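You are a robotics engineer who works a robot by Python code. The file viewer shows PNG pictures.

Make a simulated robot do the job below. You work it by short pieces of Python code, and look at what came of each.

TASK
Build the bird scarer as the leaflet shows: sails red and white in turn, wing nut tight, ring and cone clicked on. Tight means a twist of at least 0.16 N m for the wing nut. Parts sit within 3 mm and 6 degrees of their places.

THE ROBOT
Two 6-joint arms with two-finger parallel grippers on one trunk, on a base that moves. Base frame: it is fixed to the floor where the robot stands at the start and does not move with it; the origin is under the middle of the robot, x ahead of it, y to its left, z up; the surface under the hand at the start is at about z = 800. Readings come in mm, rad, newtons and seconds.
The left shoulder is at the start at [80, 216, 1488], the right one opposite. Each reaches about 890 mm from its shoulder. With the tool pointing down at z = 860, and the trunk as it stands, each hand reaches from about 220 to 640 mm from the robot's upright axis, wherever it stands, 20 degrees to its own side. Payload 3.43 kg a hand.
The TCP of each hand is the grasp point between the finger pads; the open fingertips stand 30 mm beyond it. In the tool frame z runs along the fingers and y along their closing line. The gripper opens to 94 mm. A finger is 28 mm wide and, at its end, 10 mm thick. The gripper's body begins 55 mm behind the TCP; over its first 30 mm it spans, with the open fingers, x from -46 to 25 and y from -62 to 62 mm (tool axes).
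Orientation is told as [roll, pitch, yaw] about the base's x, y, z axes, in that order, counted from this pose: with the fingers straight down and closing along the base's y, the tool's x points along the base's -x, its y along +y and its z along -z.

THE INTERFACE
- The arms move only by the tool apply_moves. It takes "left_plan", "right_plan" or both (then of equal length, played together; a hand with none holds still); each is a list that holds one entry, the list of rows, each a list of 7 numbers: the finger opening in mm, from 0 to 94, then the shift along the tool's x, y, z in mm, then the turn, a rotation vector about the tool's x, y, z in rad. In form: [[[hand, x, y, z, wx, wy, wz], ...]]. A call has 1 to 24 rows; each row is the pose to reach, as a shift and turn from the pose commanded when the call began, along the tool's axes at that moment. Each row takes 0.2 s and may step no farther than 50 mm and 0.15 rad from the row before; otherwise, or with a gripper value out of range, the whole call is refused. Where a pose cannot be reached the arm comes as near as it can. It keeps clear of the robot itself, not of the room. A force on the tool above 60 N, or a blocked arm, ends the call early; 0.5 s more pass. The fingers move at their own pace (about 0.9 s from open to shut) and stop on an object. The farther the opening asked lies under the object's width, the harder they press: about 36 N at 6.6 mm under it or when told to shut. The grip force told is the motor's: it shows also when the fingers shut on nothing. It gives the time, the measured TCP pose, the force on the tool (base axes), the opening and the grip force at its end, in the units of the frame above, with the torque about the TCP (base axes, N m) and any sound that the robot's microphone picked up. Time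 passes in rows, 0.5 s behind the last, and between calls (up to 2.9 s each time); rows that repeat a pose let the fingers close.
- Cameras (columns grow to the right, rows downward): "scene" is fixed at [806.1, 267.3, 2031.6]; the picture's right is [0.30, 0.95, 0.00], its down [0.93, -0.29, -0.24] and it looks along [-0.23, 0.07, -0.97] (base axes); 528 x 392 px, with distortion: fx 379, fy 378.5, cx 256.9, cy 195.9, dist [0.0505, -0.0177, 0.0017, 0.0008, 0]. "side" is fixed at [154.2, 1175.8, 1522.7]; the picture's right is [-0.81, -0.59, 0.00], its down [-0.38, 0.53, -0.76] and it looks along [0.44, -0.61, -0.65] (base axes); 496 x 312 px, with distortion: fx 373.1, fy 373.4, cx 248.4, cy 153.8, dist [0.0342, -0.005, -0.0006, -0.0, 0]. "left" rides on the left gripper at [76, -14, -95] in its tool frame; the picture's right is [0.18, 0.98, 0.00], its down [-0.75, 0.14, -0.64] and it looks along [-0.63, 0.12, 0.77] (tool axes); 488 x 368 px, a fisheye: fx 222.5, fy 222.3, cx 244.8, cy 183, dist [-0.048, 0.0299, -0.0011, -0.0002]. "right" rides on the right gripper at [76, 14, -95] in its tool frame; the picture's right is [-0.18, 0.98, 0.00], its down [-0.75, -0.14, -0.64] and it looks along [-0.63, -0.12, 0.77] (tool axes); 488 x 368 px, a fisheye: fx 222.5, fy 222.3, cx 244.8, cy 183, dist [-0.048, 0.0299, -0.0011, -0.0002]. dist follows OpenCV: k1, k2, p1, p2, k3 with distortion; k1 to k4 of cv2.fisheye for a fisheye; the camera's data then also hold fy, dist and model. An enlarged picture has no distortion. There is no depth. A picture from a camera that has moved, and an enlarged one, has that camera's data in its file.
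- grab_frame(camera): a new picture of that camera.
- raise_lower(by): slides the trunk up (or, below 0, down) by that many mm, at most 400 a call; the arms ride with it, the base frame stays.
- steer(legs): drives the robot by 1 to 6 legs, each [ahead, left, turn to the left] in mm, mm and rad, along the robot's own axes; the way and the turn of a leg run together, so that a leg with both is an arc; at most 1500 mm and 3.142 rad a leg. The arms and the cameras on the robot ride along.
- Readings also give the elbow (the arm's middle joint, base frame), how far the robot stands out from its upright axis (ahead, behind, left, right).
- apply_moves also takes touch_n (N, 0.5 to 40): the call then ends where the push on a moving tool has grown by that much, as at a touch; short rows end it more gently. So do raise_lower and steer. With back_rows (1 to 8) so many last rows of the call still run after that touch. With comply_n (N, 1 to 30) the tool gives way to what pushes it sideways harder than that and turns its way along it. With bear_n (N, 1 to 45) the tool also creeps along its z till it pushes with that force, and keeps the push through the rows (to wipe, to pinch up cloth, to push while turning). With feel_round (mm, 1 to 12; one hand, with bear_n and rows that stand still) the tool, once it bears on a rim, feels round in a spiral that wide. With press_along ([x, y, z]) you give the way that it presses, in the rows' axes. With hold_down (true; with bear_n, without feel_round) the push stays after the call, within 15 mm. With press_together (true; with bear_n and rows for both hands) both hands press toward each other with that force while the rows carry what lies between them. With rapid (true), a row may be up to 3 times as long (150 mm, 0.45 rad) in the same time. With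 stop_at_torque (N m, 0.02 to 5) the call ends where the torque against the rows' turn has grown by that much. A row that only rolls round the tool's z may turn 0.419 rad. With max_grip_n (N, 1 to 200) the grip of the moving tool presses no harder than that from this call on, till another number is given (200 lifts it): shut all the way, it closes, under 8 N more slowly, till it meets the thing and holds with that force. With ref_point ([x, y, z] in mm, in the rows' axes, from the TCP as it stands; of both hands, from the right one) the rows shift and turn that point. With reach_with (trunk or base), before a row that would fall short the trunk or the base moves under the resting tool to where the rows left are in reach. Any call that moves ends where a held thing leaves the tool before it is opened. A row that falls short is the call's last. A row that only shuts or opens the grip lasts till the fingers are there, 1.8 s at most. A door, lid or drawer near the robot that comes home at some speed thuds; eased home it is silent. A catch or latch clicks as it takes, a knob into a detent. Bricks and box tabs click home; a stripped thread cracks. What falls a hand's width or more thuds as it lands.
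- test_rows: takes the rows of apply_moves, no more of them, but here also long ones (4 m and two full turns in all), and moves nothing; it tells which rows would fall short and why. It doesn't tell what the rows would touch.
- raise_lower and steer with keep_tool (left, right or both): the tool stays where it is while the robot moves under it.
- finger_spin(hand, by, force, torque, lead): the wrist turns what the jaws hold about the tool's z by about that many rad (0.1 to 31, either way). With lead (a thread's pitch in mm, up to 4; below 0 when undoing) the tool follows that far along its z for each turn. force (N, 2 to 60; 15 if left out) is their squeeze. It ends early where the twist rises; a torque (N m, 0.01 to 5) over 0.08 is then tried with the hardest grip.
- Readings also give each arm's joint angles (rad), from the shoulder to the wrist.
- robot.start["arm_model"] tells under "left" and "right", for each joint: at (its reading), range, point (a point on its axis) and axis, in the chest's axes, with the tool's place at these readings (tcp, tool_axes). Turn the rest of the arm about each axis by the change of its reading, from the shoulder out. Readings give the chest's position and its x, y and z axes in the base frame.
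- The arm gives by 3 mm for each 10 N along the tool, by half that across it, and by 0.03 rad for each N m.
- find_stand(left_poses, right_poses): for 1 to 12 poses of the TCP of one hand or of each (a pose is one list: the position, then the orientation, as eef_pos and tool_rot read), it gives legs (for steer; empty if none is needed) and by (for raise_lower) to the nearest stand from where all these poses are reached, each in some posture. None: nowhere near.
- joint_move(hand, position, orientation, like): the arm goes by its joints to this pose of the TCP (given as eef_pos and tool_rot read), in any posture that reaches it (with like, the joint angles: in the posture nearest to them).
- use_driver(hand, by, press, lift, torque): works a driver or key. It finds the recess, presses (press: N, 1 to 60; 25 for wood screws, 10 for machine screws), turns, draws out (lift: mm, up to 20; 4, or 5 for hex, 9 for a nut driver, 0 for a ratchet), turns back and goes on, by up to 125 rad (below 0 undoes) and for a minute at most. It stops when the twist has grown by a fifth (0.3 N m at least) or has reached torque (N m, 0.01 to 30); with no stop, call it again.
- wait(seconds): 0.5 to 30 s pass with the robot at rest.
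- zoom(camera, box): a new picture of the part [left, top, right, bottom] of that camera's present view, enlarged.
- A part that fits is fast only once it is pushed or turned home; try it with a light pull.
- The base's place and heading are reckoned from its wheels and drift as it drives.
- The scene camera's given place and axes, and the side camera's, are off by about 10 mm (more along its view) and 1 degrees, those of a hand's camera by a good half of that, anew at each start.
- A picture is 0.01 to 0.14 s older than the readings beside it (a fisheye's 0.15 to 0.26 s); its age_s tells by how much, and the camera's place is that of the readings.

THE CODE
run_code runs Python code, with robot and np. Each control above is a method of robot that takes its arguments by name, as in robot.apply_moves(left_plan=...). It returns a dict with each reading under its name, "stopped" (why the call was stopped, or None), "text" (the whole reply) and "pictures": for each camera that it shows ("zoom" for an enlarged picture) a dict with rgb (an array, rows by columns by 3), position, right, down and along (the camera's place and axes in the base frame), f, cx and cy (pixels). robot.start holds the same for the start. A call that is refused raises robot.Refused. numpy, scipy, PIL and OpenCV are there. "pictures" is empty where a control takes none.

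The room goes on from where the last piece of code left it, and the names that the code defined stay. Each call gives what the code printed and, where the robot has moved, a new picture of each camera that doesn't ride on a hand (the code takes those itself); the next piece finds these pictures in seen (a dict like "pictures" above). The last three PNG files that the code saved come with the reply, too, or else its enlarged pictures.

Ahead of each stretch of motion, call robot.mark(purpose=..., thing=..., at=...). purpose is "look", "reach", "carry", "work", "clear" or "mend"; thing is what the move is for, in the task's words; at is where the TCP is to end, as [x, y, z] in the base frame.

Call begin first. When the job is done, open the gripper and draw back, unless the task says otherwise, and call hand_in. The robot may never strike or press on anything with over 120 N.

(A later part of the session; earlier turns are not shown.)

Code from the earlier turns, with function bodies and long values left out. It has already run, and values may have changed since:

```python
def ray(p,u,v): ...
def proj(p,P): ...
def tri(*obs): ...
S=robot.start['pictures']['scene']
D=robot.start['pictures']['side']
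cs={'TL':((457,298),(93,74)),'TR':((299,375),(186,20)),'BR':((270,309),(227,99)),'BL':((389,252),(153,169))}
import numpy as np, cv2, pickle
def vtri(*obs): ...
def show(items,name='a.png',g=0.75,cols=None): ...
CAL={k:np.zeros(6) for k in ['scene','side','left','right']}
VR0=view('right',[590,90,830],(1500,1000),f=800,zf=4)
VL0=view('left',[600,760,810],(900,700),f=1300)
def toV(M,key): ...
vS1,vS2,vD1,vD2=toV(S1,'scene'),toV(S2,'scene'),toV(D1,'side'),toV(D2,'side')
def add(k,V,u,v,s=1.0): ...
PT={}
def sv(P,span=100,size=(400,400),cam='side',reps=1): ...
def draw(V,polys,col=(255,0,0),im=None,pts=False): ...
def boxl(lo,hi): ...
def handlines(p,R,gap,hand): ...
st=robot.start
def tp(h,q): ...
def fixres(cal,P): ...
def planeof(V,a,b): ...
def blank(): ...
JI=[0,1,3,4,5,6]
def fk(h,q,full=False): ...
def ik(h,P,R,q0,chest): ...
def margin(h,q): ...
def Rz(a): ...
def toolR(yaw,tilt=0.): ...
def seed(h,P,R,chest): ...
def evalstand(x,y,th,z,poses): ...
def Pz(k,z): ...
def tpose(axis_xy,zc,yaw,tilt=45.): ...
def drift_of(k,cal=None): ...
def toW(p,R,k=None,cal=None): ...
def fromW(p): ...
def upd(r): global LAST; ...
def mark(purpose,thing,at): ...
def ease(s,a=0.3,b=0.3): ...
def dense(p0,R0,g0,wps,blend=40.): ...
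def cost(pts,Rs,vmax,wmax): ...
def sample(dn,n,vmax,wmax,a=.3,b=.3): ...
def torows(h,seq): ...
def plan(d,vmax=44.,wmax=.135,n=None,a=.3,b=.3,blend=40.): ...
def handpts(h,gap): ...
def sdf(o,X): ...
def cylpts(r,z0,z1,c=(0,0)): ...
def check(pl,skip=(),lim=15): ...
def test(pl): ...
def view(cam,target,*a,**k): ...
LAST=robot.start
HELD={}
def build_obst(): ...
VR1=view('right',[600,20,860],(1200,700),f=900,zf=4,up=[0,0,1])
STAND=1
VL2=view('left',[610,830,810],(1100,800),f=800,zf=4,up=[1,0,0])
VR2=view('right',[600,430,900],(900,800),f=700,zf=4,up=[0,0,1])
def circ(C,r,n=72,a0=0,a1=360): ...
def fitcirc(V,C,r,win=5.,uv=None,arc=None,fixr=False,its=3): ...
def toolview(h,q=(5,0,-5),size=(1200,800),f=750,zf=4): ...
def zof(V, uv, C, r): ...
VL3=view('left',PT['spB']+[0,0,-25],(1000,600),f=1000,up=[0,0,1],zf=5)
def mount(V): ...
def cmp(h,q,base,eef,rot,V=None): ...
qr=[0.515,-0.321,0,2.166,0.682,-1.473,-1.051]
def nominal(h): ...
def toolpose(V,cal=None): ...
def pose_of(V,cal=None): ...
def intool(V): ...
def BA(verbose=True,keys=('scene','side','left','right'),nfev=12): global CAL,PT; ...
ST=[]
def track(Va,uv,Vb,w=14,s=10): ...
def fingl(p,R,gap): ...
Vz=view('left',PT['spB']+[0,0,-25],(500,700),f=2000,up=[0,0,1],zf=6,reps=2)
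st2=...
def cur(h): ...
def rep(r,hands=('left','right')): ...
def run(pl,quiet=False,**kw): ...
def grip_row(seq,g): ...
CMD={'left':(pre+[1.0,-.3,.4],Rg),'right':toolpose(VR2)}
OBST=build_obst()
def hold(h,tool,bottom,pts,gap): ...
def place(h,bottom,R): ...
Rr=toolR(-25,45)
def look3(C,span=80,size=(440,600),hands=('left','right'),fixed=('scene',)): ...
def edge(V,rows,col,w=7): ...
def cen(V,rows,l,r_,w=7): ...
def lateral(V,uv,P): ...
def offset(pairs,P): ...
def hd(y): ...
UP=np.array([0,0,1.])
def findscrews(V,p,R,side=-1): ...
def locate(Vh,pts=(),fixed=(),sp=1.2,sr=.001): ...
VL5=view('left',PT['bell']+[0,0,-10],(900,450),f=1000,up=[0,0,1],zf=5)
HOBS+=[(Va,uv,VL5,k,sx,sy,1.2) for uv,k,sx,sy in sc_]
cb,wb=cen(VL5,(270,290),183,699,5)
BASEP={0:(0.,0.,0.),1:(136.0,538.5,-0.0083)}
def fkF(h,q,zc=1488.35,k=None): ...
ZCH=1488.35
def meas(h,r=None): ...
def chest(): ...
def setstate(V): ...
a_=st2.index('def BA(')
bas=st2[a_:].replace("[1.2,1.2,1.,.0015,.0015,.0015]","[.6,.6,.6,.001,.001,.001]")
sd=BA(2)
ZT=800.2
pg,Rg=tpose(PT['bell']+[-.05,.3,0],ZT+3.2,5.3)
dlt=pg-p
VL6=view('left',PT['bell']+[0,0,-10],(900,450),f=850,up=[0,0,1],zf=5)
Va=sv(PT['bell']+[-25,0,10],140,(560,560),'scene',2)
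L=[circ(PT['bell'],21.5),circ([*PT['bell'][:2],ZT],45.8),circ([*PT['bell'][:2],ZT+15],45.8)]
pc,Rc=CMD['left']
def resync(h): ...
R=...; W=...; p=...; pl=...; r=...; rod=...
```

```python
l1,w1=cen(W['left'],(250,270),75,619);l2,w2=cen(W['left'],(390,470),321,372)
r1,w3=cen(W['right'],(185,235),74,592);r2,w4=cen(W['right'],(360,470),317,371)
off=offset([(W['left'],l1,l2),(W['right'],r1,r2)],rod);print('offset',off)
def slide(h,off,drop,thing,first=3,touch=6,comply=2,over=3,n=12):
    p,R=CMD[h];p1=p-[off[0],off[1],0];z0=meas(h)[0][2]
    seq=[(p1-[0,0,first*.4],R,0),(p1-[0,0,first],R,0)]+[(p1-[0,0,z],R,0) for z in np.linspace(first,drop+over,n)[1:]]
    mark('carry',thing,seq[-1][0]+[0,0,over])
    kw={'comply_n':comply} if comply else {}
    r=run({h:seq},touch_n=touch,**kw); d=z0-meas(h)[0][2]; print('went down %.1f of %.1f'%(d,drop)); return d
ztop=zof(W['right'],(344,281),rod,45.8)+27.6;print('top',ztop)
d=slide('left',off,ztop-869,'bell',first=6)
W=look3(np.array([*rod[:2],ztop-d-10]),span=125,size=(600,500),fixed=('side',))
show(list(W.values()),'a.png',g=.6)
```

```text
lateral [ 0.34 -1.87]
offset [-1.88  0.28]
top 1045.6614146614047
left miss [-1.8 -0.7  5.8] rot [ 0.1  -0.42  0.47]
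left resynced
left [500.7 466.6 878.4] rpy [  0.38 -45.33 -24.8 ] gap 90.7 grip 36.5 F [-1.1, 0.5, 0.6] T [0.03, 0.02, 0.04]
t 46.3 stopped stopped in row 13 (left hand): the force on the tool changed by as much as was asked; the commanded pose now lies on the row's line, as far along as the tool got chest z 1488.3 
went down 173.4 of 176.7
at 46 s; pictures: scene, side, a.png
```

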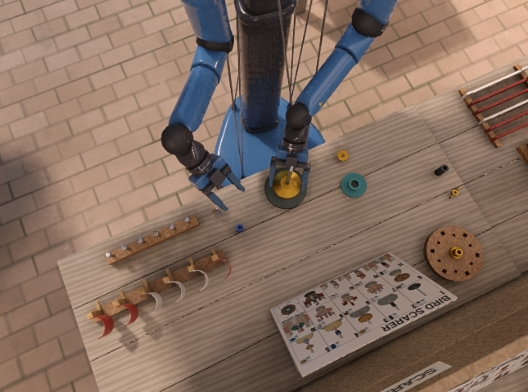

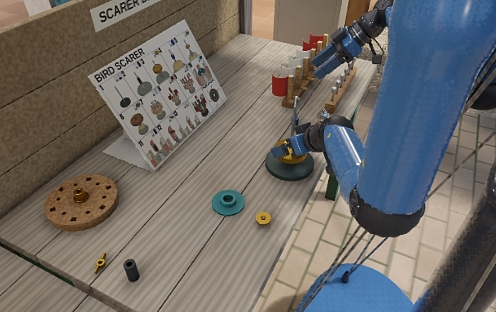

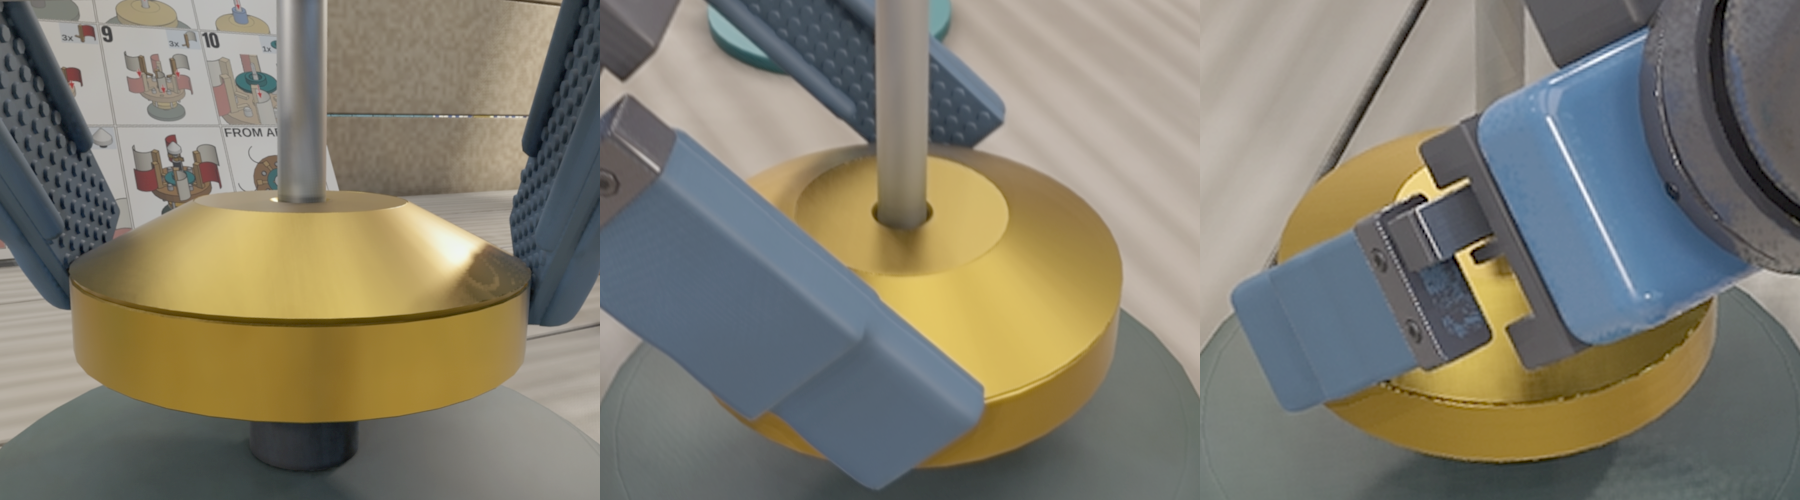

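```python
def tl(h,poses):
    print(h,robot.test_rows(**{h+'_plan':[torows(h,[(p,R,40) for p,R in poses])]})['text'])
CMD['right']=meas('right')
for y in(10,30):
    tl('right',[tpose(PT['blue'],ZT+4,-8),tpose(PT['blue'],ZT+100,-8),tpose(rod,1028+4+14,y),tpose(rod,877,y)])
for y in(-10,-25):
    a=tpose(PT['washer'],ZT+3,y)
    tl('left',[(CMD['left'][0]-60*hd(-25)+30*UP,Rr),(a[0]-40*a[1][:,2],a[1]),a,(a[0]+[0,0,100],a[1]),tpose(rod,1030,-25)])
blank()
```

```text
right right hand would fall short: row 1, 2, 4 (row 1: the arm would meet the robot's body; short by 207.0 mm and 0.733 rad; the last pose is in reach with the trunk moved by -100.0 mm; with reach_with the robot looks for a place from which the rows are in reach)
right right hand would fall short: row 1, 2 (row 1: the arm would meet the robot's body; short by 207.0 mm and 0.733 rad; another posture of the arm reaches the last pose; with reach_with the robot looks for a place from which the rows are in reach)
left every row is in reach
left every row is in reach
at 46 s; pictures: scene, side, z.png
```

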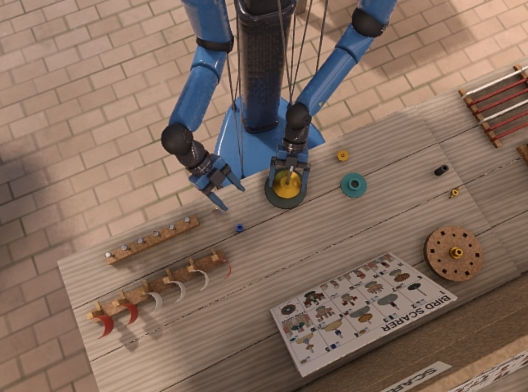

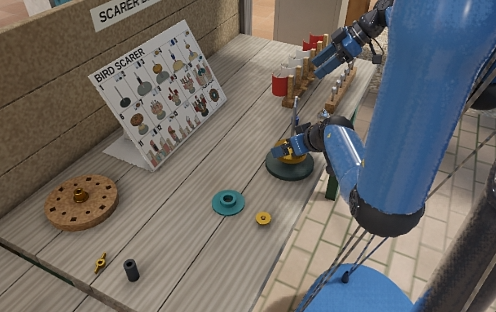

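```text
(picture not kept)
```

```python
p,R=CMD['right']
for y0 in (-8,):
  pg,Rg=tpose(PT['blue'],ZT+4,y0);pre=pg-45*Rg[:,2]
  for y in(15,30,45):
    tl('right',[(p+[30,0,-10],toolR(20,45)),(pre+[0,0,60],Rg),(pre,Rg),(pg,Rg),(pg+[0,0,100],Rg),(tpose(rod+[30,-80,0],1050,y)),tpose(rod,1028+4+8,y),tpose(rod,877,y)])
q=np.array(LAST['right_joint angles'])
for P_,R_ in [(p+[30,0,-10],toolR(20,45)),(pre,Rg),(pg,Rg),(pg+[0,0,100],Rg),tpose(rod,1040,30),tpose(rod,877,30)]:
    q,e=ik('right',P_,R_,q,chest());print(q[JI],e,fk('right',q,True)[2][3])
print(fk('right',LAST['right_joint angles'],True)[2][3])
blank()
```

```text
right right hand would fall short: row 8 (row 8: the arm would meet the other arm; short by 74.0 mm and 0.0 rad; the last pose is in reach with the trunk moved by -100.0 mm; with reach_with the robot looks for a place from which the rows are in reach)
right every row is in reach
right every row is in reach
[ 0.38 -0.33  2.14  0.53 -1.22 -0.77] 0.00031244691528773316 [   1.82 -185.02 -354.34]
[ 0.01 -0.36  1.65 -0.18 -0.52  0.25] 0.0018382581903313218 [ -12.97 -215.22 -352.1 ]
[ 0.02 -0.24  1.45 -0.18 -0.43  0.24] 0.0262793009736094 [  29.51 -214.6  -360.61]
[ 0.02 -0.33  1.85 -0.11 -0.74  0.16] 0.0007134773107814629 [  -1.82 -213.91 -354.84]
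[-0.43 -0.47  2.37  0.08 -1.12 -0.1 ] 0.0005982161345736942 [ -40.05 -271.34 -339.31]
[-0.43 -0.45  1.85  0.12 -0.61 -0.17] 0.010667320921358206 [ -34.12 -268.6  -341.78]
[  10.79 -176.69 -355.38]
at 46 s; pictures: scene, side, z.png
```

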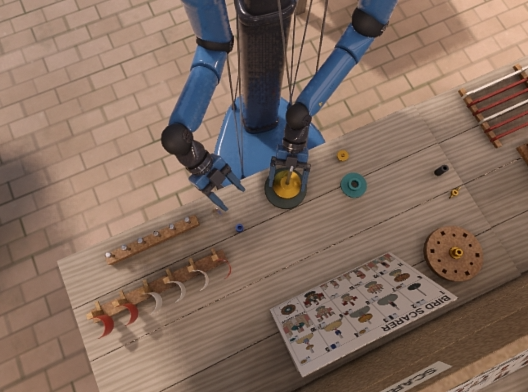

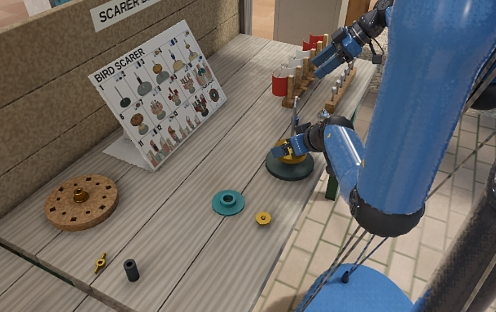

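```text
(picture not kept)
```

```python
HELD['left']=None;OBST['bell']=('cyl',rod,45.8,844,860);OBST['belltop']=('cyl',rod,28,860,872)
CMD['left']=(meas('left')[0]+[1,0,-.5],toolR(-24.9,45.2))
p,R=CMD['left']
mark('clear','bell',p-60*R[:,2])
r=run({'left':[(p,R,94)]},quiet=True)
a=tpose(PT['washer'],ZT+4,-20);prel=a[0]-45*a[1][:,2]
pg,Rg=tpose(PT['blue'],ZT+4.5,-8);pre=pg-45*Rg[:,2]
pr,_=CMD['right']
pl=plan({'left':[(p-70*R[:,2],R,94,35),(np.array([425,640,915.]),None,None,60),(prel,a[1],62)],
 'right':[(pr+[35,0,-15],toolR(18,45),None,30),(pre+[-12,2,55],Rg,None,40),(pre,Rg,48)]},b=.45);check(pl);test(pl)
mark('reach','blue spacer',pre)
r=run(pl)
VR4=view('right',PT['blue']+[0,0,-10],(700,500),f=1000,up=[0,0,1],zf=5);VR4['name']='VR4'
VL7=view('left',PT['washer'],(700,500),f=1000,up=[0,0,1],zf=5);VL7['name']='VL7'
p,R=toolpose(VR4)
Va=sv(PT['blue']+[-45,0,20],170,(500,500),'scene',2);sc_=findscrews(Va,p,R);print(sc_)
L=[circ(PT['blue'],11.8),circ([*PT['blue'][:2],ZT],11.8)]
show([draw(VR4,L),draw(Va,L+fingl(p,R,48)),draw(VL7,[circ(PT['washer'],18.7)])],'a.png',g=.6)
```

```text
left rows 11 ik err 0.0 margin 0.44 maxdq 0.49 q [ 0.08 -0.7   1.81  0.69 -0.46 -0.94] | near: fing-bell 1.0@0
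right rows 11 ik err 0.0 margin 0.40 maxdq 0.32 q [ 0.01 -0.36  1.65 -0.18 -0.52  0.24] | near: fing-cone 6.7@10
every row is in reach
left miss [-1.1 -0.1 -0.6] rot [ 0.1  -0.17  0.38]
right miss [-0.8  0.3  1.1] rot [0.25 0.04 0.13]
left [412.6 695.6 866.5] rpy [  0.22 -45.13 -19.78] gap 67.4 grip 0.1 F [-0.8, -0.5, 0.2] T [0.0, 0.0, 0.0]
right [555.6 286.9 868.8] rpy [  0.34 -44.93  -8.11] gap 49.2 grip 0.1 F [-0.6, -0.5, -0.2] T [0.02, 0.03, 0.0]
t 49.9 stopped None chest z 1488.4 
[(array([ 90.98, 368.23]), 'scB', -1, 1), (array([336.84, 401.21]), 'scB', -1, -1), (array([147.14, 376.05]), 'scA', -1, 1), (array([280.05, 393.05]), 'scA', -1, -1)]
at 50 s; pictures: scene, side, a.png
```

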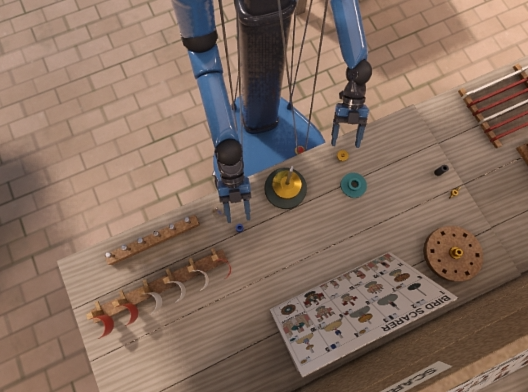

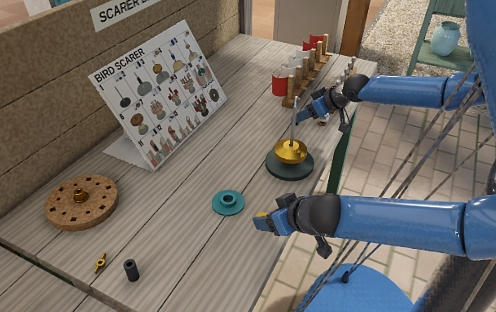

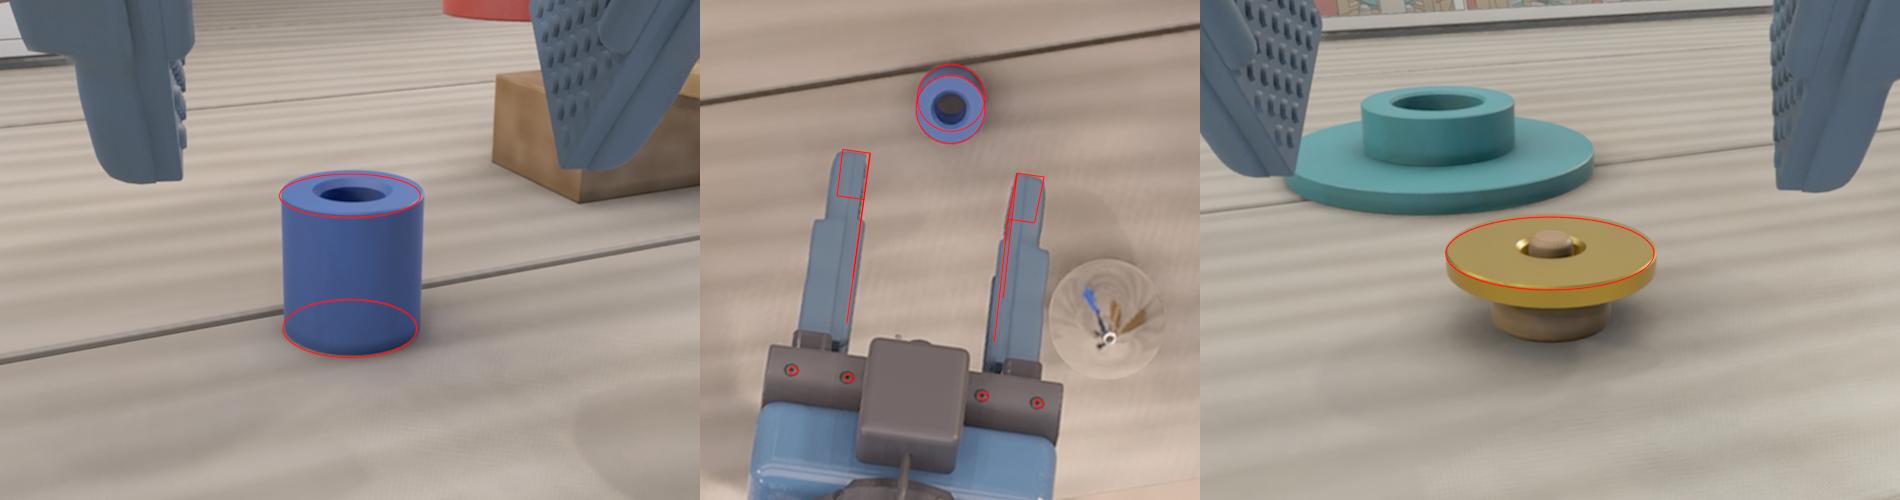

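```python
OBST['cone']=('cyl',PT['cone'],20,ZT,832);OBST['cone2']=('cyl',PT['cone'],12,832,846);OBST['cone3']=('cyl',PT['cone'],5,846,859)
def goto(h,P,R=None):
    """command that brings the measured pose to P (lag assumed to stay)"""
    return CMD[h][0]+P-meas(h)[0]
pg,Rg=tpose(PT['blue']+[0,-.3,0],ZT+4.8,-8)
pl=plan({'right':[(goto('right',pg),Rg,42)]},vmax=16);check(pl);pl['right']=grip_row(pl['right'],0)
mark('reach','blue spacer',pg)
r=run(pl,max_grip_n=25)
if 21.5<r['right_finger_gap']<24.5:
    p,R=meas('right');hold('right',(p,Rg),np.array([*PT['blue'][:2],ZT]),cylpts(11.8,0,24.5),23);OBST.pop('blue')
    Rr2=toolR(30,45);ph=place('right',rod+[0,0,5],Rr2)
    pl=plan({'right':[(p+[0,0,130],None,None,100),(ph+[20,-60,30],None,None,40),(ph+[0,0,22],Rr2,None,12),(ph,Rr2,None)]},b=.45);check(pl);test(pl)
    mark('carry','blue spacer',ph)
    r=run(pl)
    W=look3(rod+[0,0,0],span=70,size=(420,480),hands=('right',),fixed=('scene','side'))
    show(list(W.values()),'a.png',g=.6)
```

```text
right rows 5 ik err 0.0 margin 0.80 maxdq 0.06 q [ 0.02 -0.24  1.45 -0.18 -0.43  0.24] | near: fing-blue 8.6@4, fing-table 3.6@4, body-cone3 5.5@4, body-cone2 10.2@4
right miss [-1.   1.4  0.6] rot [0.19 0.07 0.26]
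right [587.8 283.  835.5] rpy [  0.25 -44.91  -7.91] gap 22.6 grip 19.6 F [0.4, 0.8, 0.2] T [0.0, 0.01, -0.01]
t 52.3 stopped None chest z 1488.4 
right rows 15 ik err 0.0 margin 0.12 maxdq 0.14 q [-0.44 -0.48  2.37  0.07 -1.11 -0.1 ] | near: fing-table 5.0@0, body-cone2 11.6@0, body-cone3 5.2@0, held-table 0.8@0, held-rod 8.0@14, fing-rod 10.6@14
every row is in reach
right miss [0.2 0.4 0. ] rot [ 0.22 -0.02 -0.04]
right [ 500.2  457.6 1068.4] rpy [  0.25 -45.13  29.78] gap 22.5 grip 19.4 F [0.1, 0.8, 0.2] T [0.0, -0.01, -0.03]
t 55.8 stopped None chest z 1488.4
at 56 s; pictures: scene, side, a.png
```

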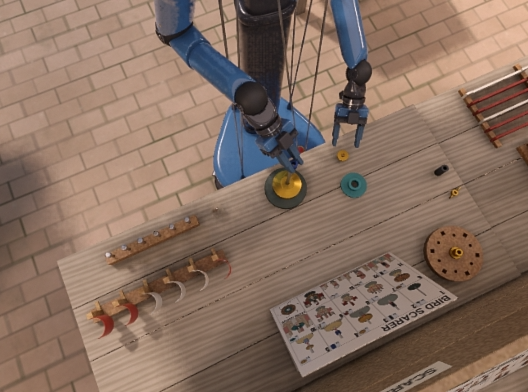

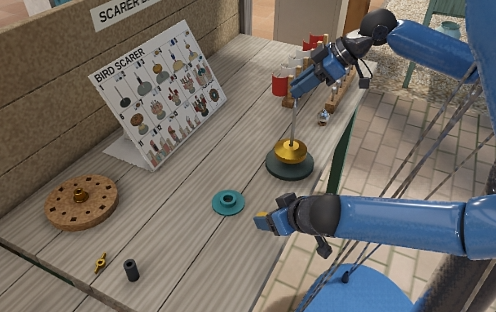

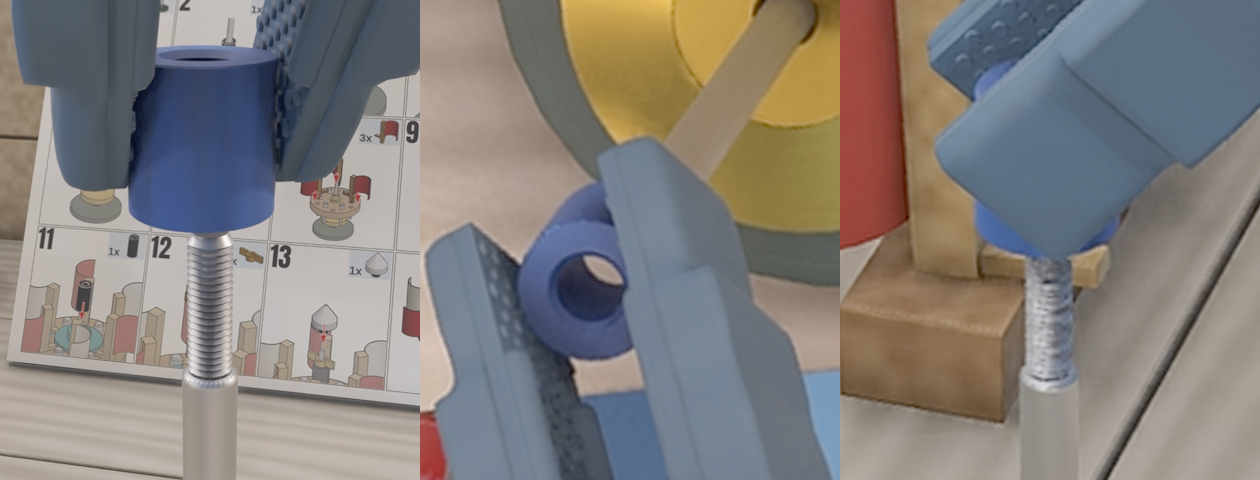

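```python
l1,w1=cen(W['right'],(192,210),129,274,5);l2,w2=cen(W['right'],(400,460),182,236)
r1,w3=cen(W['side'],(218,228),135,279,4);r2,w4=cen(W['side'],(400,460),181,239)
print(w1,w2,w3,w4)
off=offset([(W['right'],l1,l2),(W['side'],r1,r2)],rod);print('offset',off)
zb=zof(W['right'],(201,233),rod,11.8);c=fitcirc(W['scene'],[*rod[:2],zb+24.5],11.8,win=8,uv=(166,290),fixr=True);print(zb,c[0]-rod,c[3:])
d=slide('right',off,zb-872,'blue spacer',first=4)
W=look3(np.array([*rod[:2],zb-d+8]),span=90,size=(450,400),hands=('right',),fixed=('side',))
show(list(W.values()),'a.png',g=.6)
```

```text
145.7819912402781 54.07713341149568 143.95222853291037 60.656414888748714
lateral [-1.35 -0.32]
offset [-0.31  1.33]
1033.4460210216678 [-0.23  0.99 29.92] (0.4432155823237203, 0.925)
right miss [0.3 0.3 3.5] rot [ 0.1  -0.01 -0.04]
right resynced
right [500.6 456.1 907.4] rpy [  0.12 -45.06  29.88] gap 22.5 grip 19.6 F [0.2, -0.8, 1.3] T [0.02, 0.02, 0.01]
t 63.3 stopped stopped in row 13 (right hand): the force on the tool changed by as much as was asked; the commanded pose now lies on the row's line, as far along as the tool got chest z 1488.3 
went down 161.0 of 161.4
at 63 s; pictures: scene, side, a.png
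```

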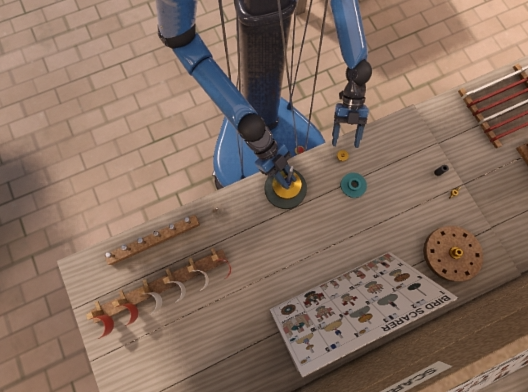

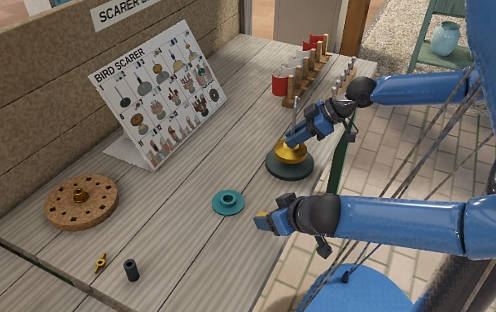

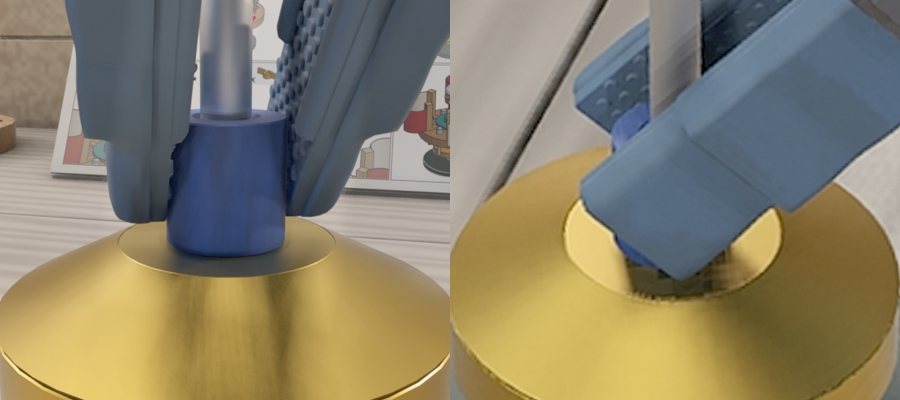

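```python
HELD['right']=None;OBST['blue']=('cyl',rod,12,872,897)
p,R=CMD['right']
park=np.array([548,288,1033.])
mark('clear','blue spacer',park)
r=run({'right':[(p,R,44)]},quiet=True)
pg,Rg=tpose(PT['washer'],ZT+4.3,-20)
pl=plan({'right':[(p-60*R[:,2],R,44,35),(np.array([505,330,1000.]),None,None,60),(park,toolR(32,45),44)],'left':[(goto('left',pg),Rg,56)]},b=.4);check(pl);test(pl)
r=run(pl)
print('washer to go',pg-meas('left')[0])
mark('reach','washer',pg)
r=run({'left':[(*CMD['left'],0)]},max_grip_n=20)
if 35<r['left_finger_gap']<39:
    p,R=meas('left');hold('left',(p,Rg),np.array([*PT['washer'][:2],809.6]),cylpts(18.8,0,4),37);OBST.pop('washer')
    ph=place('left',rod+[0,0,9],Rr);pc=CMD['left'][0]
    pl=plan({'left':[(pc+[0,0,130],None,None,100),(ph+[-15,65,30],None,None,40),(ph+[0,0,22],Rr,None,12),(ph,Rr,None)]},b=.45);check(pl);test(pl)
    mark('carry','washer',ph)
    r=run(pl)
    W=look3(rod+[0,0,0],span=70,size=(480,480),fixed=('scene',))
    show(list(W.values()),'a.png',g=.6)
```

```text
right rows 9 ik err 0.0 margin 0.40 maxdq 0.31 q [ 0.42 -0.32  2.15  0.65 -1.37 -0.97] | near: fing-belltop 5.8@0, fing-blue 9.5@1, fing-rod 14.1@2
left rows 9 ik err 0.0 margin 0.46 maxdq 0.04 q [-0.06 -0.58  1.66  0.58 -0.36 -0.74] | near: fing-washer 8.8@8, fing-table 4.9@8
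every row is in reach
right miss [-1.6  0.2 -2.3] rot [ 0.05 -0.29  0.04]
left miss [-1.2 -0.1  0.5] rot [ 0.04 -0.24  0.29]
right [ 546.4  288.2 1030.7] rpy [ -0.16 -45.27  32.16] gap 43.4 grip 0.0 F [0.1, 0.2, -0.2] T [-0.02, 0.02, -0.03]
left [443.6 684.7 836.9] rpy [  0.17 -45.22 -19.83] gap 56.4 grip 0.0 F [0.2, -0.1, -0.7] T [-0.04, -0.03, 0.01]
t 66.4 stopped None chest z 1488.4 
washer to go [ 0.05  0.12 -1.25]
left miss [-1.9 -0.  -0.3] rot [ 0.05 -0.13  0.29]
left [442.9 684.8 836.1] rpy [  0.13 -45.11 -19.8 ] gap 34.7 grip 17.4 F [-0.4, -0.1, -0.3] T [0.02, 0.02, -0.03]
t 68.1 stopped None chest z 1488.4 {'left_mean force': [-0.02, 0.07, -0.2], 'right_mean force': [0.14, 0.11, -0.07]}
at 68 s; pictures: scene, side
```

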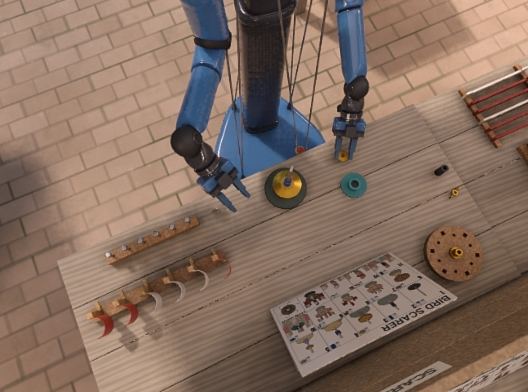

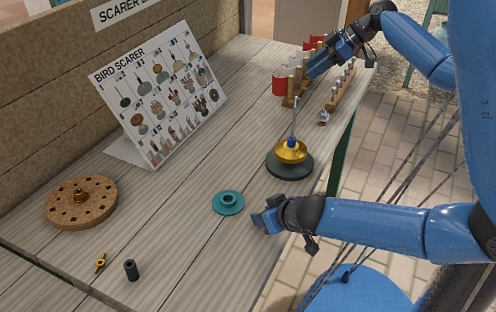

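```python
W=look3(PT['washer'],span=70,size=(480,400),hands=('left',),fixed=('scene',))
show([draw(V,[circ(PT['washer'],18.7)]) for V in W.values()],'a.png',g=.6)
```

```text
at 68 s; pictures: a.png
```

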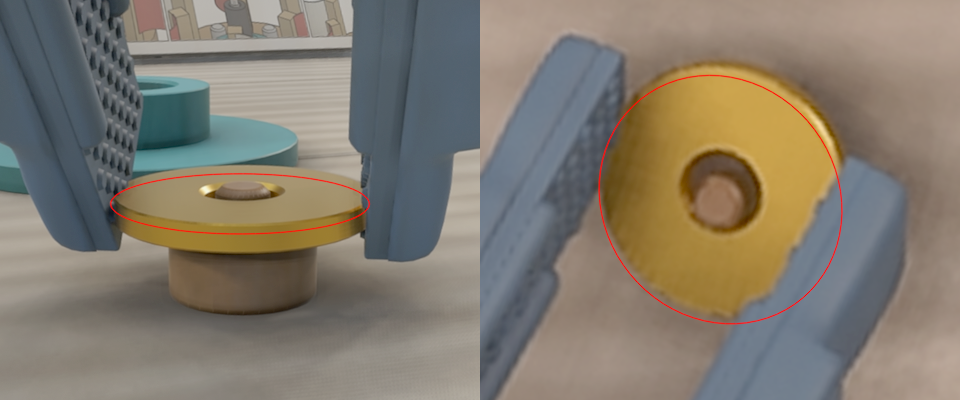

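```python
p,R=meas('left');hold('left',(p,Rg),np.array([*PT['washer'][:2],810.])+1.3*hd(-20),cylpts(18.8,0,4),36);OBST.pop('washer')
ph=place('left',rod+[0,0,9],Rr)+[1.3,0,0];pc=CMD['left'][0]
pl=plan({'left':[(pc+[0,0,130],None,None,100),(ph+[-15,65,30],None,None,40),(ph+[0,0,22],Rr,None,12),(ph,Rr,None)]},b=.45);check(pl);test(pl)
mark('carry','washer',ph)
r=run(pl)
W=look3(rod+[0,0,0],span=70,size=(480,480),fixed=('scene',))
show(list(W.values()),'a.png',g=.6)
```

```text
left rows 15 ik err 0.0 margin 0.19 maxdq 0.25 q [-0.94 -0.23  2.18 -0.37 -1.25  0.5 ] | near: fing-table 6.4@0, held-table 11.5@0, fing-rod 13.4@14
every row is in reach
left miss [ 0.4 -0.4 -2. ] rot [-0.21 -0.22  0.19]
left [ 500.   467.2 1061.1] rpy [ -0.14 -45.29 -24.71] gap 34.5 grip 18.0 F [-0.5, -0.5, -0.4] T [-0.02, -0.03, -0.01]
t 71.5 stopped None chest z 1488.4
at 72 s; pictures: scene, side, a.png
```

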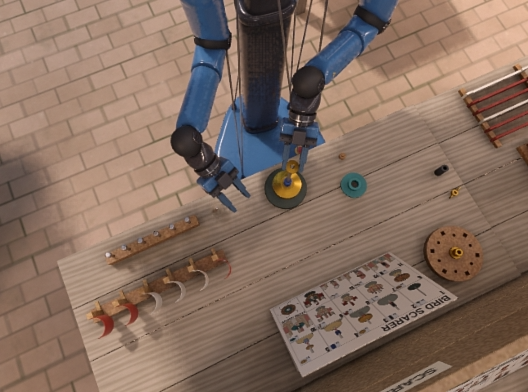

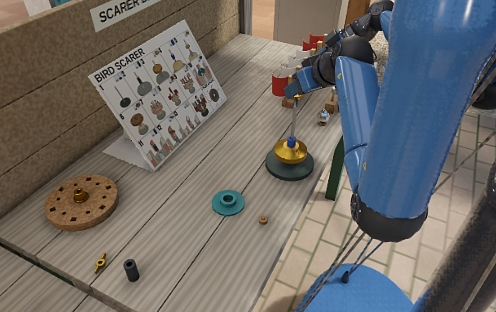

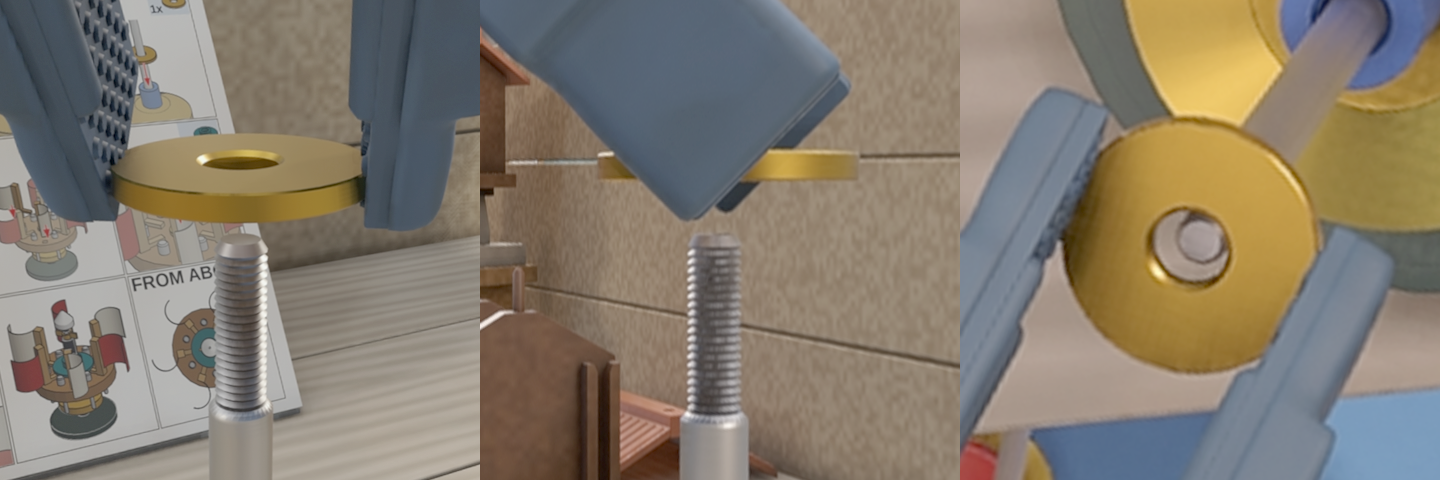

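```python
l2,w2=cen(W['left'],(425,475),209,273);l1=np.array([240.,160])
r1,w3=cen(W['right'],(157,174),117,378);r2,w4=cen(W['right'],(430,475),200,269)
off=offset([(W['left'],l1,l2),(W['right'],r1,r2)],rod);print('offset',off)
zb=zof(W['right'],(320,181),rod+[*off,0],18.8);print(zb)
d=slide('left',off,zb-896.8,'washer',first=5,touch=5)
W=look3(np.array([*rod[:2],zb-d]),span=80,size=(450,400),fixed=())
show(list(W.values()),'a.png',g=.6)
```

```text
lateral [-0.09  2.  ]
offset [ 1.92 -0.57]
1036.6223660967269
left miss [0.4 0.6 1.9] rot [-0.05 -0.17  0.28]
left resynced
left [498.  468.8 922.1] rpy [  0.04 -45.17 -24.75] gap 34.5 grip 17.8 F [-1.3, 1.0, 1.5] T [0.07, -0.01, -0.03]
t 78.0 stopped stopped in row 13 (left hand): the force on the tool changed by as much as was asked; the commanded pose now lies on the row's line, as far along as the tool got chest z 1488.3 
went down 139.0 of 139.8
at 78 s; pictures: scene, side, a.png
```

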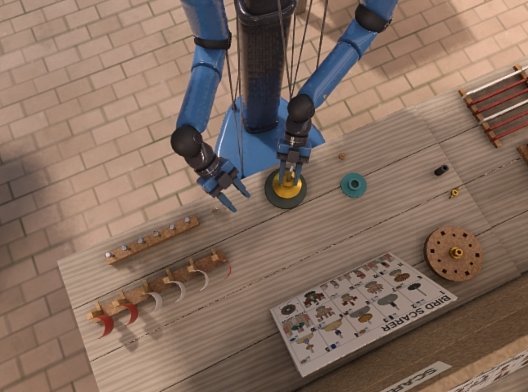

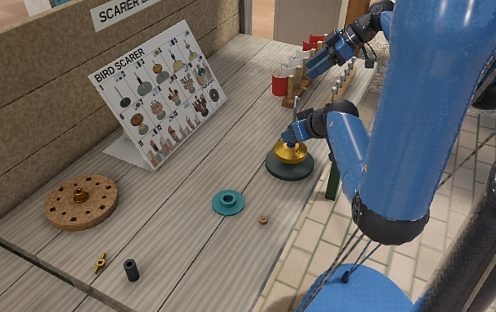

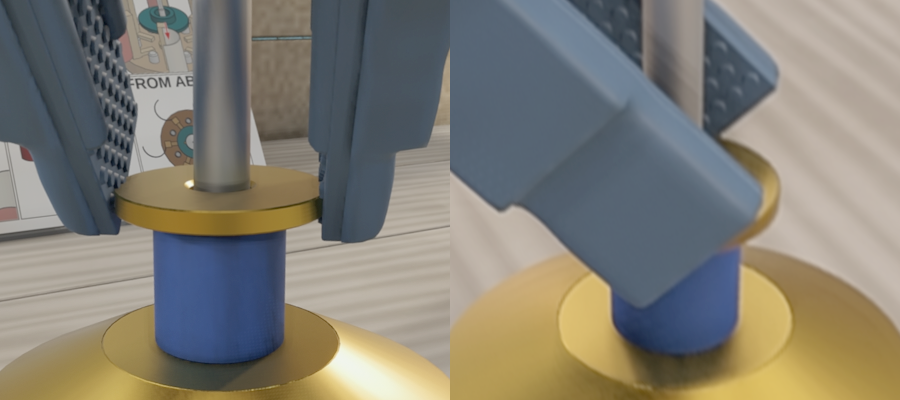

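```python
HELD['left']=None;OBST['washer']=('cyl',rod,19,897,901.3)
for k in cs:
    a=tri((S,*cs[k][0]),(D,*cs[k][1]))
    def px(b,uv,V):
        o,d=ray(b,*uv); return proj({**{k:b[k] for k in('position','right','down','along')},'f':V['f'],'cx':V['cx'],'cy':V['cy']},o+1000*d)[0]
    print(k,vtri((vS1,px(S,cs[k][0],vS1)),(vD1,px(D,cs[k][1],vD1)))[0])
pg,Rg=tpose(PT['boss'],830.7,14)
for dz in(0,-30,-50,-70):
    ch=(chest()[0]+[0,0,dz],chest()[1]);print(dz,seed('left',pg,Rg,ch),seed('left',*tpose(rod,1090,-25),ch))
print(LAST['trunk travel left (down, up)'])
blank()
```

```text
TL [ 943.58  733.11 1069.26]
TR [1009.   321.5 1060.8]
BR [864.19 304.43 807.32]
BL [801.49 716.11 811.27]
0 (array([ 0.26,  0.55,  0.  ,  0.56,  0.  , -0.32, -0.  ]), np.float64(15.260210853332273)) (array([-0.93, -0.17,  0.  ,  2.31, -0.35, -1.44,  0.42]), np.float64(0.00014186436850036467))
-30 (array([ 0.26,  0.62,  0.  ,  0.47,  0.02, -0.31, -0.02]), np.float64(0.026240909014298586)) (array([-0.93, -0.12,  0.  ,  2.38, -0.35, -1.54,  0.39]), np.float64(0.0002786978460039876))
-50 (array([ 0.26,  0.55,  0.  ,  0.69,  0.01, -0.45, -0.02]), np.float64(0.024158551615436112)) (array([-0.93, -0.08,  0.  ,  2.41, -0.35, -1.61,  0.36]), np.float64(0.00041096320214224465))
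-70 (array([ 0.26,  0.5 ,  0.  ,  0.83,  0.01, -0.54, -0.01]), np.float64(0.0023587436710354576)) (array([-0.93, -0.04,  0.  ,  2.45, -0.35, -1.68,  0.33]), np.float64(0.003767466336195772))
[-819.0, 21.0]
at 78 s; pictures: z.png
```

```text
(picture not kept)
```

```python
p,R=CMD['left']
mark('clear','washer',p-60*R[:,2])
r=run({'left':[(p,R,56)]},quiet=True)
pre=pg-45*Rg[:,2]
pl=plan({'left':[(p-55*hd(-25)+30*UP,R,56,35),(np.array([540,700,965.]),None,None,120),(pre+55*UP,Rg,48)]},b=.35);check(pl);test(pl)
mark('reach','disc',pre)
r=run(pl)
def trunk(by,**kw):
    global ZCH
    z0=LAST['chest position'][2]; r=upd(robot.raise_lower(by=by,**kw)); print('trunk',r['chest position'],r['trunk travel left (down, up)'],r['stopped'])
    ZCH+=by
    for h in CMD:
        if kw.get('keep_tool') not in(h,'both'): CMD[h]=(CMD[h][0]+[0,0,by],CMD[h][1])
    return r
r=trunk(-55);rep(r)
VL8=view('left',PT['boss']+[0,0,-15],(900,500),f=1000,up=[0,0,1],zf=5);VL8['name']='VL8'
p,R=toolpose(VL8)
Va=sv(PT['boss']+[-45,0,20],190,(500,500),'scene',2);sc_=findscrews(Va,p,R);print(sc_)
L=[circ(PT['boss'],11.8),circ([*PT['boss'][:2],828.5],11.8),circ([*PT['boss'][:2],828.5],17.6),circ([*PT['boss'][:2],822.3],17.6)]
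show([draw(VL8,L),draw(Va,L+fingl(p,R,48))],'a.png',g=.6)
```

```text
left rows 21 ik err 0.0 margin 0.52 maxdq 0.21 q [ 0.26  0.36  1.11  0.01 -0.69 -0.01] | near: fing-washer 8.4@0
every row is in reach
left miss [-0.9  1.5  2.6] rot [-0.09 -0.24  0.28]
left [814.3 896.  951.2] rpy [ -0.21 -45.21  14.43] gap 48.3 grip 0.1 F [0.3, 0.6, 0.3] T [0.03, -0.01, 0.0]
t 83.8 stopped None chest z 1488.4 
trunk [136.2, 538.8, 1432.7] [-764.0, 76.0] None
left [813.4 894.5 895.4] rpy [ -0.32 -45.1   14.48] gap 48.3 grip 0.0 F [-0.3, 0.1, 1.0] T [-0.04, 0.0, 0.01]
right [547.2 288.2 976.1] rpy [ -0.27 -45.24  32.24] gap 43.4 grip 0.1 F [-0.6, 0.8, -0.9] T [0.02, -0.03, -0.01]
t 85.1 stopped None chest z 1432.7 
[(array([262.9 , 291.98]), 'scB', -1, -1), (array([219.08, 304.87]), 'scA', -1, -1)]
at 85 s; pictures: scene, side, a.png
```

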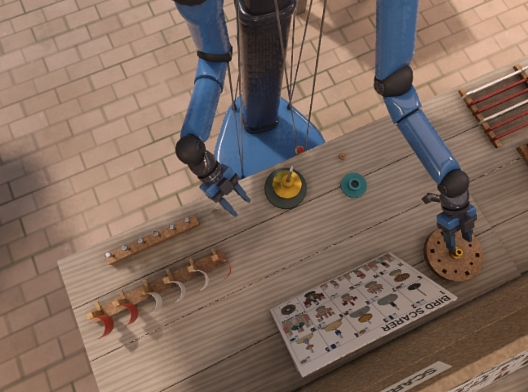

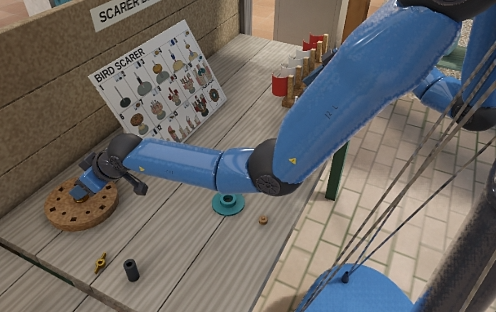

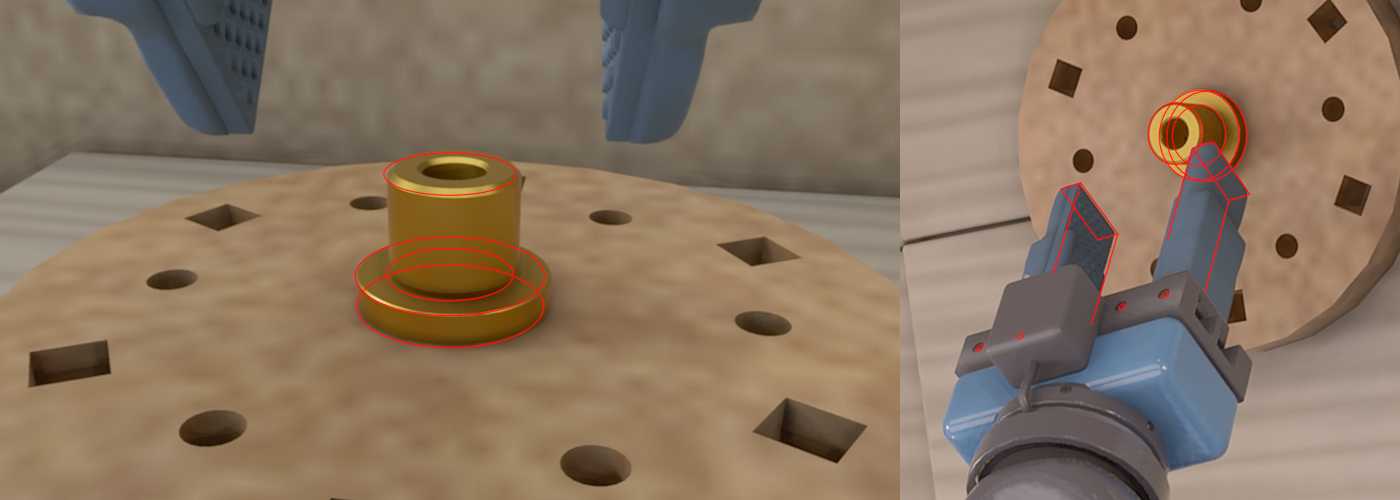

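```python
ZCH=1432.7;S_=ST[VL8['st']];S_['p'][2]-=.65;S_['zc']=ZCH
HOBS+=[(Va,uv,VL8,k,sx,sy,1.) for uv,k,sx,sy in sc_];add('boss',VL8,453.5,171,1.)
add('washer',VL7,351.5,252.5,1.5);add('ring',VL7,238,102,1.5)
c,r_,q,e,inl=fitcirc(VR4,PT['blue'],11.8,win=4,uv=(352,192),fixr=True);add('blue',VR4,*q,1.)
sd=BA(False);print(PT['boss'],PT['rodtop'],toolpose(VL8)[0]-meas('left')[0])
pg,Rg=tpose(PT['boss'],830.9,14.4)
pl=plan({'left':[(goto('left',pg)-(toolpose(VL8)[0]-meas('left')[0])-.7*hd(14),CMD['left'][1],44)]},vmax=16);check(pl);pl['left']=grip_row(pl['left'],0)
mark('reach','disc',pg)
r=run(pl,max_grip_n=55)
if 20<r['left_finger_gap']<24.5:
    p,R=meas('left');print('to go',pg-p)
    hold('left',(p,R),np.array([*PT['boss'][:2],ZT])+1.2*hd(14),cylpts(84,0,22),23);OBST.pop('disc');OBST.pop('boss')
    rod=PT['rodtop'].copy();ph=place('left',rod+[0,0,9],Rr)+[.5,0,0];pc=CMD['left'][0]
    pl=plan({'left':[(pc+[0,0,80],None,None,60),(np.array([640,830,1030.]),None,None,120),(ph+[20,130,30],None,None,50),(ph+[0,0,20],Rr,None,12),(ph,Rr,None)]},b=.3,a=.25,vmax=42);check(pl,lim=40);test(pl)
blank()
```

```text
[856.98 904.59 848.07] [ 510.41  462.17 1027.97] [0.28 0.54 0.11]
left rows 5 ik err 0.0 margin 0.68 maxdq 0.12 q [ 0.26  0.54  0.72  0.01 -0.47 -0.01] | near: fing-boss 8.8@4, fing-disc 6.3@4
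left miss [-0.5 -0.5  1.7] rot [-0.13 -0.25  0.31]
left [846.3 900.6 862.5] rpy [ -0.27 -45.21  14.5 ] gap 23.4 grip 36.3 F [-1.0, 1.1, 2.0] T [-0.04, 0.16, -0.04]
t 87.3 stopped None chest z 1432.6 
to go [-0.27  1.14 -0.46]
left rows 24 ik err 15.3 margin 0.00 maxdq 0.20 q [-0.94 -0.11  2.38 -0.35 -1.56  0.38] | near: fing-table 30.6@0, held-table -1.0@0, held-rod 34.2@18
left hand would fall short: row 16, 17, 18, 19 (row 16: joint 3 at its end (1 is at the shoulder); short by 33.0 mm and 0.035 rad; another posture of the arm reaches the last pose; with reach_with the robot looks for a place from which the rows are in reach)
at 87 s; pictures: scene, side, z.png
```

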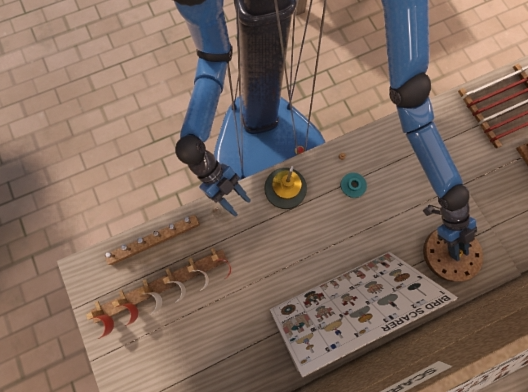

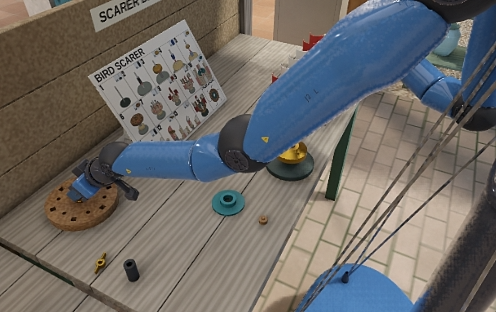

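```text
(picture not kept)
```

```python
def P3(k,z): return np.array([*PT[k][:2],z])
ZD=901.3+22
def holeP(a,rr): return np.array([*rod[:2],0])+rr*hd(a)
poses=[('pin0','right',P3('pin0',903),toolR(9)),('pin0hi','right',P3('pin0',1040),toolR(9)),('pin5','right',P3('pin5',903),toolR(9)),('sail5','right',P3('sail5',915),toolR(9)),('sail0','right',P3('sail0',915),toolR(9)),('cone','right',P3('cone',850),toolR(9)),
 ('far','right',holeP(30,62)+[0,0,1015],toolR(30)),('far90','right',holeP(90,62)+[0,0,1015],toolR(90)),('nearhi','right',holeP(210,62)+[0,0,1065],toolR(210)),('near-90','right',holeP(-90,62)+[0,0,1065],toolR(-90)),('rodhi','right',holeP(0,0)+[0,0,1085],toolR(50))]
for x,y,th,z in[(165,270,0,1490),(170,290,0.149,1490)]:
    print(x,y,th,z);evalstand(x,y,th,z,poses)
blank()
```

```text
165 270 0 1490
pin0     r err 0.0 m 0.38 [-0.26 -0.14  1.77 -0.   -1.63  0.1 ] [ 233.   51. 1126.]
pin0hi   r err 17.8 m 0.00 [-0.26 -0.07  2.14 -0.   -2.01  0.1 ] [ 255.   57. 1126.]
pin5     r err 0.0 m 0.39 [ 0.47  0.05  1.56 -0.   -1.62 -0.62] [ 295.   29. 1130.]
sail5    r err 0.0 m 0.63 [ 0.45  0.62  0.75 -0.   -1.38 -0.61] [ 462.  -51. 1218.]
sail0    r err 0.0 m 0.42 [-0.3   0.28  1.3  -0.   -1.59  0.14] [ 375.   94. 1152.]
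cone     r err 0.0 m 0.55 [-0.55 -0.05  1.51 -0.   -1.46  0.39] [ 260.   64. 1126.]
far      r err 0.0 m 0.27 [-0.94  0.56  1.18  0.   -1.74  0.42] [ 376.  235. 1203.]
far90    r err 0.0 m 0.26 [-1.06  0.55  1.2   0.   -1.75 -0.51] [ 353.  246. 1200.]
nearhi   r err 16.9 m 0.00 [-1.06  0.28  1.79  0.   -2.01 -2.61] [ 311.  172. 1152.]
near-90  r err 15.6 m 0.00 [-0.92  0.29  1.77  0.   -2.01  2.49] [ 329.  164. 1153.]
rodhi    r err 11.1 m 0.00 [-0.99  0.44  1.61  0.   -2.01  0.12] [ 347.  211. 1178.]
170 290 0.149 1490
pin0     r err 0.0 m 0.39 [-0.02 -0.25  1.87 -0.   -1.62  0.01] [ 227.   79. 1130.]
pin0hi   r err 16.5 m 0.00 [-0.02 -0.19  2.26 -0.   -2.01  0.01] [ 249.   83. 1127.]
pin5     r err 0.0 m 0.38 [ 0.74  0.01  1.61 -0.   -1.62 -0.75] [ 316.   65. 1128.]
sail5    r err 0.0 m 0.57 [ 0.69  0.55  0.88 -0.   -1.43 -0.69] [ 471.  -24. 1201.]
sail0    r err 0.0 m 0.38 [-0.1   0.15  1.48 -0.   -1.63  0.09] [ 369.  111. 1138.]
cone     r err 0.0 m 0.55 [-0.36 -0.18  1.64 -0.   -1.46  0.36] [ 255.   74. 1127.]
far      r err 0.0 m 0.17 [-0.81  0.41  1.43  0.   -1.84  0.44] [ 383.  234. 1172.]
far90    r err 0.0 m 0.17 [-0.94  0.4   1.44  0.   -1.84 -0.48] [ 363.  245. 1171.]
nearhi   r err 31.1 m 0.00 [-0.95  0.16  1.96  0.   -2.01 -2.57] [ 324.  172. 1138.]
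near-90  r err 30.6 m 0.00 [-0.79  0.16  1.95  0.   -2.01  2.51] [ 338.  166. 1139.]
rodhi    r err 32.0 m 0.00 [-0.87  0.32  1.8   0.   -2.01  0.15] [ 358.  215. 1157.]
at 87 s; pictures: z.png
```

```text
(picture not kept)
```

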